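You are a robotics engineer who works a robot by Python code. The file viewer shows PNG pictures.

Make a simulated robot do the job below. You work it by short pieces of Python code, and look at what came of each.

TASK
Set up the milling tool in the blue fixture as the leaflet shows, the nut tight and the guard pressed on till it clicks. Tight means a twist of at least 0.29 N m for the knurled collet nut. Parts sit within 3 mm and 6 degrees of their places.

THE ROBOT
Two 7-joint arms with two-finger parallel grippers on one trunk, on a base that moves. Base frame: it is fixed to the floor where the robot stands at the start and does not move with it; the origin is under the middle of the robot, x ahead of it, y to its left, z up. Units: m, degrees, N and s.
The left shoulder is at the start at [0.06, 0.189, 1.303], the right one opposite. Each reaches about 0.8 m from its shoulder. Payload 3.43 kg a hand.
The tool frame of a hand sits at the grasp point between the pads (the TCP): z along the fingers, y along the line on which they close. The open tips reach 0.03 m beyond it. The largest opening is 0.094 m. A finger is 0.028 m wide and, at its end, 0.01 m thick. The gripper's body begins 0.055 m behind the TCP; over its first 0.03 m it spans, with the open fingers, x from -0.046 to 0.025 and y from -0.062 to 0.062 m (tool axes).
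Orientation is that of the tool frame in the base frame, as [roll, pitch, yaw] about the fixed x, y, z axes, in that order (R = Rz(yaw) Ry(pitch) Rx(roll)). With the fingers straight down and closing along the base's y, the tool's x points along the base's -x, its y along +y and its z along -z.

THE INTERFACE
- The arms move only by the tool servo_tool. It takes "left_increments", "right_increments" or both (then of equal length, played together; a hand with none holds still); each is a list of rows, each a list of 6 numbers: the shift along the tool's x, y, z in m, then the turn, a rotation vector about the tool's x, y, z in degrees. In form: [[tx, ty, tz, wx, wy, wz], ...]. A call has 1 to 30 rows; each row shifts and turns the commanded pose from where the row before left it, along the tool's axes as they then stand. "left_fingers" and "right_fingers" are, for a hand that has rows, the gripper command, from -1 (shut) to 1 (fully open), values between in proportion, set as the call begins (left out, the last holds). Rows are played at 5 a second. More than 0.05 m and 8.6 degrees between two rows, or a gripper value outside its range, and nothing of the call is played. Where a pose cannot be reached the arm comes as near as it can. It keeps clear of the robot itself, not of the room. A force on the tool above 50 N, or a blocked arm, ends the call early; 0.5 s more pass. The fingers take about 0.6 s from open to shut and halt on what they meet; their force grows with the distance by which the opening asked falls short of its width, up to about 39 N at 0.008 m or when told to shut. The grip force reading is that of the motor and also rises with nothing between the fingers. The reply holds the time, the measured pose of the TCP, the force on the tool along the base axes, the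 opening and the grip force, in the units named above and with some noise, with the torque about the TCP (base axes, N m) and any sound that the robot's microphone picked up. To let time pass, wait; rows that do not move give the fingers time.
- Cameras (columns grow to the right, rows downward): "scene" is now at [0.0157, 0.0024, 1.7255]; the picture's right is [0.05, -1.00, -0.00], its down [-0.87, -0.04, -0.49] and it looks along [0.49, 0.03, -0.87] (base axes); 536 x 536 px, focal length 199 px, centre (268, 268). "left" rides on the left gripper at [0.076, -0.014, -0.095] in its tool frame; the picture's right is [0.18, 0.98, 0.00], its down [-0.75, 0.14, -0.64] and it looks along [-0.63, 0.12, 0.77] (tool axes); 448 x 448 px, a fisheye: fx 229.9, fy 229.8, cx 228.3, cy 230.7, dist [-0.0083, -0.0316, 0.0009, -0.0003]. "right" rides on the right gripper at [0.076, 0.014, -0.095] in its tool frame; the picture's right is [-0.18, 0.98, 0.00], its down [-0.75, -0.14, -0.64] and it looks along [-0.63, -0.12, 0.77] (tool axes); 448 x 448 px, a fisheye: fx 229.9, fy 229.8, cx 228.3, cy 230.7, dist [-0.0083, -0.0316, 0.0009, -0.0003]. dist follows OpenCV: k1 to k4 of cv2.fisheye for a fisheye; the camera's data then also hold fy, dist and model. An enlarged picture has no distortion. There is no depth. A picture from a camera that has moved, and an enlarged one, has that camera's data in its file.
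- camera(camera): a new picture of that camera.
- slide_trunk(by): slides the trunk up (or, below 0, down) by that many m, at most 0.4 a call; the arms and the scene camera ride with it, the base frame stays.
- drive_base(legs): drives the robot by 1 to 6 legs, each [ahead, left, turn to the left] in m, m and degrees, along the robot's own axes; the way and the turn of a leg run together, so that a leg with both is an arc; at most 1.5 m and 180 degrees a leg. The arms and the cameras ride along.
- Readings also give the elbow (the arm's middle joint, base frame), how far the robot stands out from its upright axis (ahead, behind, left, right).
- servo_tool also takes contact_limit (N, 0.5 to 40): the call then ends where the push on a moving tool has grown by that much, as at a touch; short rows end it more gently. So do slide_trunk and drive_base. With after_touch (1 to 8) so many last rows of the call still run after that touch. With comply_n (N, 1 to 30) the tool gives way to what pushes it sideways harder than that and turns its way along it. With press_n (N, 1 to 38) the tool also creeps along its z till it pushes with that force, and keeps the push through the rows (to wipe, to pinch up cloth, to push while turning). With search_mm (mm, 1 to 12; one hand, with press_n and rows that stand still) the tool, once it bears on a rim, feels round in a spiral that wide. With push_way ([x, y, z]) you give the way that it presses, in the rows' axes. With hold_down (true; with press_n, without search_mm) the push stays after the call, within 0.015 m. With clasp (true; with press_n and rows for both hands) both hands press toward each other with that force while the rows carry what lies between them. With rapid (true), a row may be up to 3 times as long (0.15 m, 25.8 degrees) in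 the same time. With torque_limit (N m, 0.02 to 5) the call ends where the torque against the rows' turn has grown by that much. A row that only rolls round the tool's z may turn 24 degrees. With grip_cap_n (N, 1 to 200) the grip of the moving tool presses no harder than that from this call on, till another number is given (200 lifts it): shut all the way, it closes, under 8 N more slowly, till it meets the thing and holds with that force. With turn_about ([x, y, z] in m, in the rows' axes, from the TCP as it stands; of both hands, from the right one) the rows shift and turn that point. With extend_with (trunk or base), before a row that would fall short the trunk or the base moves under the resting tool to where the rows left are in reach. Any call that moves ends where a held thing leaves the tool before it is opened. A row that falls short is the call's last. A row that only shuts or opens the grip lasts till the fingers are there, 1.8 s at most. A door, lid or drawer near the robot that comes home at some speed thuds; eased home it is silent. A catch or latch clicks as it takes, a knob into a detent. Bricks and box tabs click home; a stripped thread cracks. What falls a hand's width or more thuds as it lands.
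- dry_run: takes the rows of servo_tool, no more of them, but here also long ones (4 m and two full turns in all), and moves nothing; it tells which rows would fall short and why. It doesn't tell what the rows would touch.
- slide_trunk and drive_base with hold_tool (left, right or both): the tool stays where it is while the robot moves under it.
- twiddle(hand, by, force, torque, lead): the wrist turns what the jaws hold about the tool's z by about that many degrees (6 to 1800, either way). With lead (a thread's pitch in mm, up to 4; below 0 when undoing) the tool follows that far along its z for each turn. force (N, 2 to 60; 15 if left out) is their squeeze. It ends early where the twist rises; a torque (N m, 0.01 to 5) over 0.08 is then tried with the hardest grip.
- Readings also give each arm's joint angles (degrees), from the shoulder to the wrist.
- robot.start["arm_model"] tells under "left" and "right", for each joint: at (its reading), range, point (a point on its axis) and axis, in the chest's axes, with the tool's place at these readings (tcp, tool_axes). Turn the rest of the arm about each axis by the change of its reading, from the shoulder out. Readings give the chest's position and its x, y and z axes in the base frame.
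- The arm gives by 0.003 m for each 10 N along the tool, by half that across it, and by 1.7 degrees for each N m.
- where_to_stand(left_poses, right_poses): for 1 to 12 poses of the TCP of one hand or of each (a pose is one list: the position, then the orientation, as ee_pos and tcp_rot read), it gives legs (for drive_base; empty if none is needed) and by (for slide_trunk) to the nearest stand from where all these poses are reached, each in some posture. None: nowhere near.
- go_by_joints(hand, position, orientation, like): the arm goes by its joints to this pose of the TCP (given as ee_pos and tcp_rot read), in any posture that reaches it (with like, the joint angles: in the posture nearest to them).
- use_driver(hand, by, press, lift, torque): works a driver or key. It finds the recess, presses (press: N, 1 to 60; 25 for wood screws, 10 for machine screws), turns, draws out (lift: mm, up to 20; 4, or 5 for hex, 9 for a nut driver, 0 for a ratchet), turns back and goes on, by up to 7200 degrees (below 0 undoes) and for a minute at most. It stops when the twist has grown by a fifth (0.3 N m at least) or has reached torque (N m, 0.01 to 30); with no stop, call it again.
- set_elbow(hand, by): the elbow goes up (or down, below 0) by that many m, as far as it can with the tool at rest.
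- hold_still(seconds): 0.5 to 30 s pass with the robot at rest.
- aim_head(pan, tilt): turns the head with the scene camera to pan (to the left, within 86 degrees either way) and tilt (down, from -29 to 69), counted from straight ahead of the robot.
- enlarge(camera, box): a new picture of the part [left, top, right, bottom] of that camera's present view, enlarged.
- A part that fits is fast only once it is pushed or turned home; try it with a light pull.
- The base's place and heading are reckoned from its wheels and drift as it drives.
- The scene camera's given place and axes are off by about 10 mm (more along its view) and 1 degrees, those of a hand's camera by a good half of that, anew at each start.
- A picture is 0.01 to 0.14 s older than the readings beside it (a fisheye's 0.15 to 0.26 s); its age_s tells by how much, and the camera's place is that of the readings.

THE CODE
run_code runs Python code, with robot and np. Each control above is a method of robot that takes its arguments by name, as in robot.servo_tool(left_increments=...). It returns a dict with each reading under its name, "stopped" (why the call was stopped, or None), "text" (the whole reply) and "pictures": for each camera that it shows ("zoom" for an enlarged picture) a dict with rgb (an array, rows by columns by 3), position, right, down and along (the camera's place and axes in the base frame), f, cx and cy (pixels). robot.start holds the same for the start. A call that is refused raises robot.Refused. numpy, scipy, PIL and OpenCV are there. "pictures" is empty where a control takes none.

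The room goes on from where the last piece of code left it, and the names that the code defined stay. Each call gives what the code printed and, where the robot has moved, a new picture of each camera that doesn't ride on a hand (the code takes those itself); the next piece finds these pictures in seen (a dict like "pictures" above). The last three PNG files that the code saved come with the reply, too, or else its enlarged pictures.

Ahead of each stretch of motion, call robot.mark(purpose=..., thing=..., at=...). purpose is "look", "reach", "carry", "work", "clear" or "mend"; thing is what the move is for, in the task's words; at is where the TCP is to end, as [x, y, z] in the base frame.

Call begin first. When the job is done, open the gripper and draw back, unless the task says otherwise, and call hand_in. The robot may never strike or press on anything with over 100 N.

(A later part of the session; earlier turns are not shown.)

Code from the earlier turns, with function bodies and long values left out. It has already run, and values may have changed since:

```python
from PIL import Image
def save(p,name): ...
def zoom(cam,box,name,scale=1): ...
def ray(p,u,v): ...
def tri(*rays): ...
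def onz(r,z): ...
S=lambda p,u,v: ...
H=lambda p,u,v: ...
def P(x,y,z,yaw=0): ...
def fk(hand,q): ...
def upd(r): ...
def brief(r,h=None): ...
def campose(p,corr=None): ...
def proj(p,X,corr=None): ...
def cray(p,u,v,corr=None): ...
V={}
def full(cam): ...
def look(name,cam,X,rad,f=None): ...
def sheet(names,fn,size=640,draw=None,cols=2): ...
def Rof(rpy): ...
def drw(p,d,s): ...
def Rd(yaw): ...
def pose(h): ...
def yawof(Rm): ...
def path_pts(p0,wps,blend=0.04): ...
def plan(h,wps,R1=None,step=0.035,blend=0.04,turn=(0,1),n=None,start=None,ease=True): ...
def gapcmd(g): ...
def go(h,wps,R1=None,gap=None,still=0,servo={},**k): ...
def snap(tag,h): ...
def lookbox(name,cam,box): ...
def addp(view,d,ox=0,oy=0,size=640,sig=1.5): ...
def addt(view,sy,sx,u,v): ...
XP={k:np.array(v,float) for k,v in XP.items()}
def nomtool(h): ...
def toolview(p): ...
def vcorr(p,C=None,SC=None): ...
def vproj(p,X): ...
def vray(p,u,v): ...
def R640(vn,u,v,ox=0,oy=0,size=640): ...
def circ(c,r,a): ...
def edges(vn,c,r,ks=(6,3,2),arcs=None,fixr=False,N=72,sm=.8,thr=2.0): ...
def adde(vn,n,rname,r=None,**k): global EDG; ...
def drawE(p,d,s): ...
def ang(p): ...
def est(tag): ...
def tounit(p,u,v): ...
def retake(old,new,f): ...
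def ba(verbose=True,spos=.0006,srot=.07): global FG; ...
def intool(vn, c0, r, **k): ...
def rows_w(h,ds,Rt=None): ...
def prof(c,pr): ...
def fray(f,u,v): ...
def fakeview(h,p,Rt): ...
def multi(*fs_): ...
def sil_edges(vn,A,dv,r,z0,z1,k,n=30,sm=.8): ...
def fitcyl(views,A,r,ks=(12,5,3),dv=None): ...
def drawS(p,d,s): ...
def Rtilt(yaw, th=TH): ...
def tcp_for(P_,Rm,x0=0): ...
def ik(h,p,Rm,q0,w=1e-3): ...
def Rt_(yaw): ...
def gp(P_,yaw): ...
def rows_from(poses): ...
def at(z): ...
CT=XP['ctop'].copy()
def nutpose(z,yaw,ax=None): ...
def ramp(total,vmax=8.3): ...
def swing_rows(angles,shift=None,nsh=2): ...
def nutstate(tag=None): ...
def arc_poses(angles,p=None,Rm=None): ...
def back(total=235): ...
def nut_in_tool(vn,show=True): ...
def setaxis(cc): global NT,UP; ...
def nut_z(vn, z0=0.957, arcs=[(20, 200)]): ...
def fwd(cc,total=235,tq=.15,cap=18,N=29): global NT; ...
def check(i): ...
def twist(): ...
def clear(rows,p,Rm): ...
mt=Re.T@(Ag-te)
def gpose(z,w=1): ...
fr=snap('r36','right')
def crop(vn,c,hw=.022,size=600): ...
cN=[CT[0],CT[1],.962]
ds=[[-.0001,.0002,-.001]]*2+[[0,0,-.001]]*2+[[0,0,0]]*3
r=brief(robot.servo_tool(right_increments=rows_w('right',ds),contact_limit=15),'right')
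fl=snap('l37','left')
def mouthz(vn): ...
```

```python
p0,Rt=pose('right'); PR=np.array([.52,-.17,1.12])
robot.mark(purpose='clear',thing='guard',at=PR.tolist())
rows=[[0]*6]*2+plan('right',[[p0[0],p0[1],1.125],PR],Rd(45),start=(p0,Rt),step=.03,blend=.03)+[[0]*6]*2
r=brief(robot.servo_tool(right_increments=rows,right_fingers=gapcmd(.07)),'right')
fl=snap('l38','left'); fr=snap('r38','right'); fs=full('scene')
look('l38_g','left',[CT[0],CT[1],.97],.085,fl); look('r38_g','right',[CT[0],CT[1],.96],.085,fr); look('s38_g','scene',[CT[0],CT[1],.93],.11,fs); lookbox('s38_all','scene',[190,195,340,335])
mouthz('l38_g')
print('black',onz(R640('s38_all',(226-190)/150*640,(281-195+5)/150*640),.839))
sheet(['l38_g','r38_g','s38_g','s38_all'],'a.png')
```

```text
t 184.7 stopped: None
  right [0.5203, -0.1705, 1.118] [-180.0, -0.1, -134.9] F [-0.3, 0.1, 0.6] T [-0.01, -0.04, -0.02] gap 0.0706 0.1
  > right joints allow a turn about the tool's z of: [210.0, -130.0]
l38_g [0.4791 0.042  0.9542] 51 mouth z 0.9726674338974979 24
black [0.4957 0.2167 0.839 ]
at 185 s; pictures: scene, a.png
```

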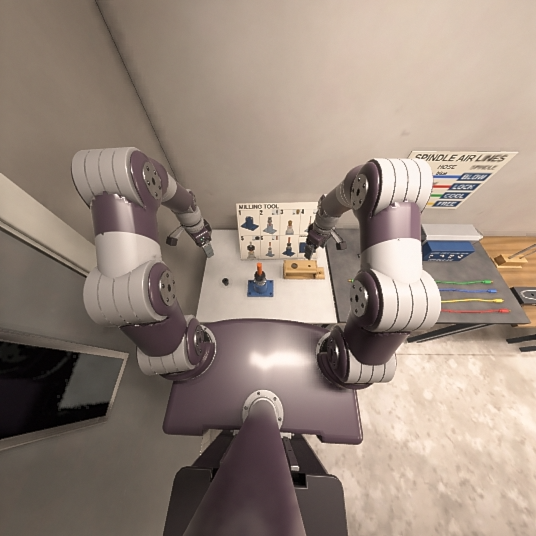

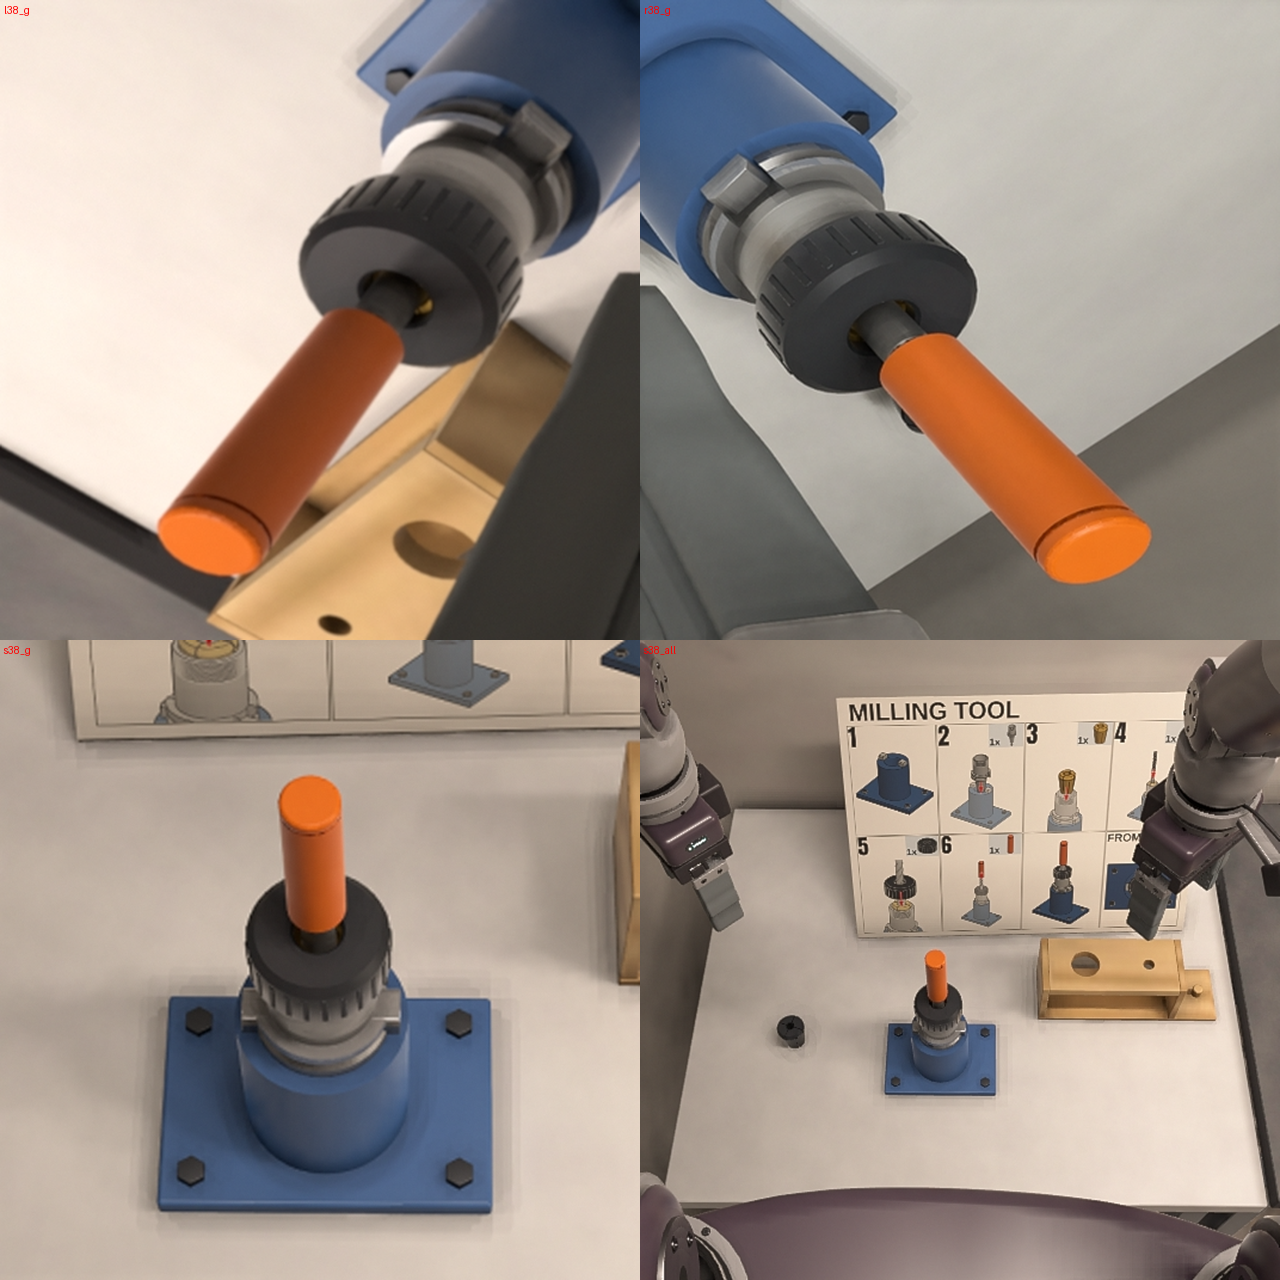

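Request:
hand_in()

```text
Handed in.
```

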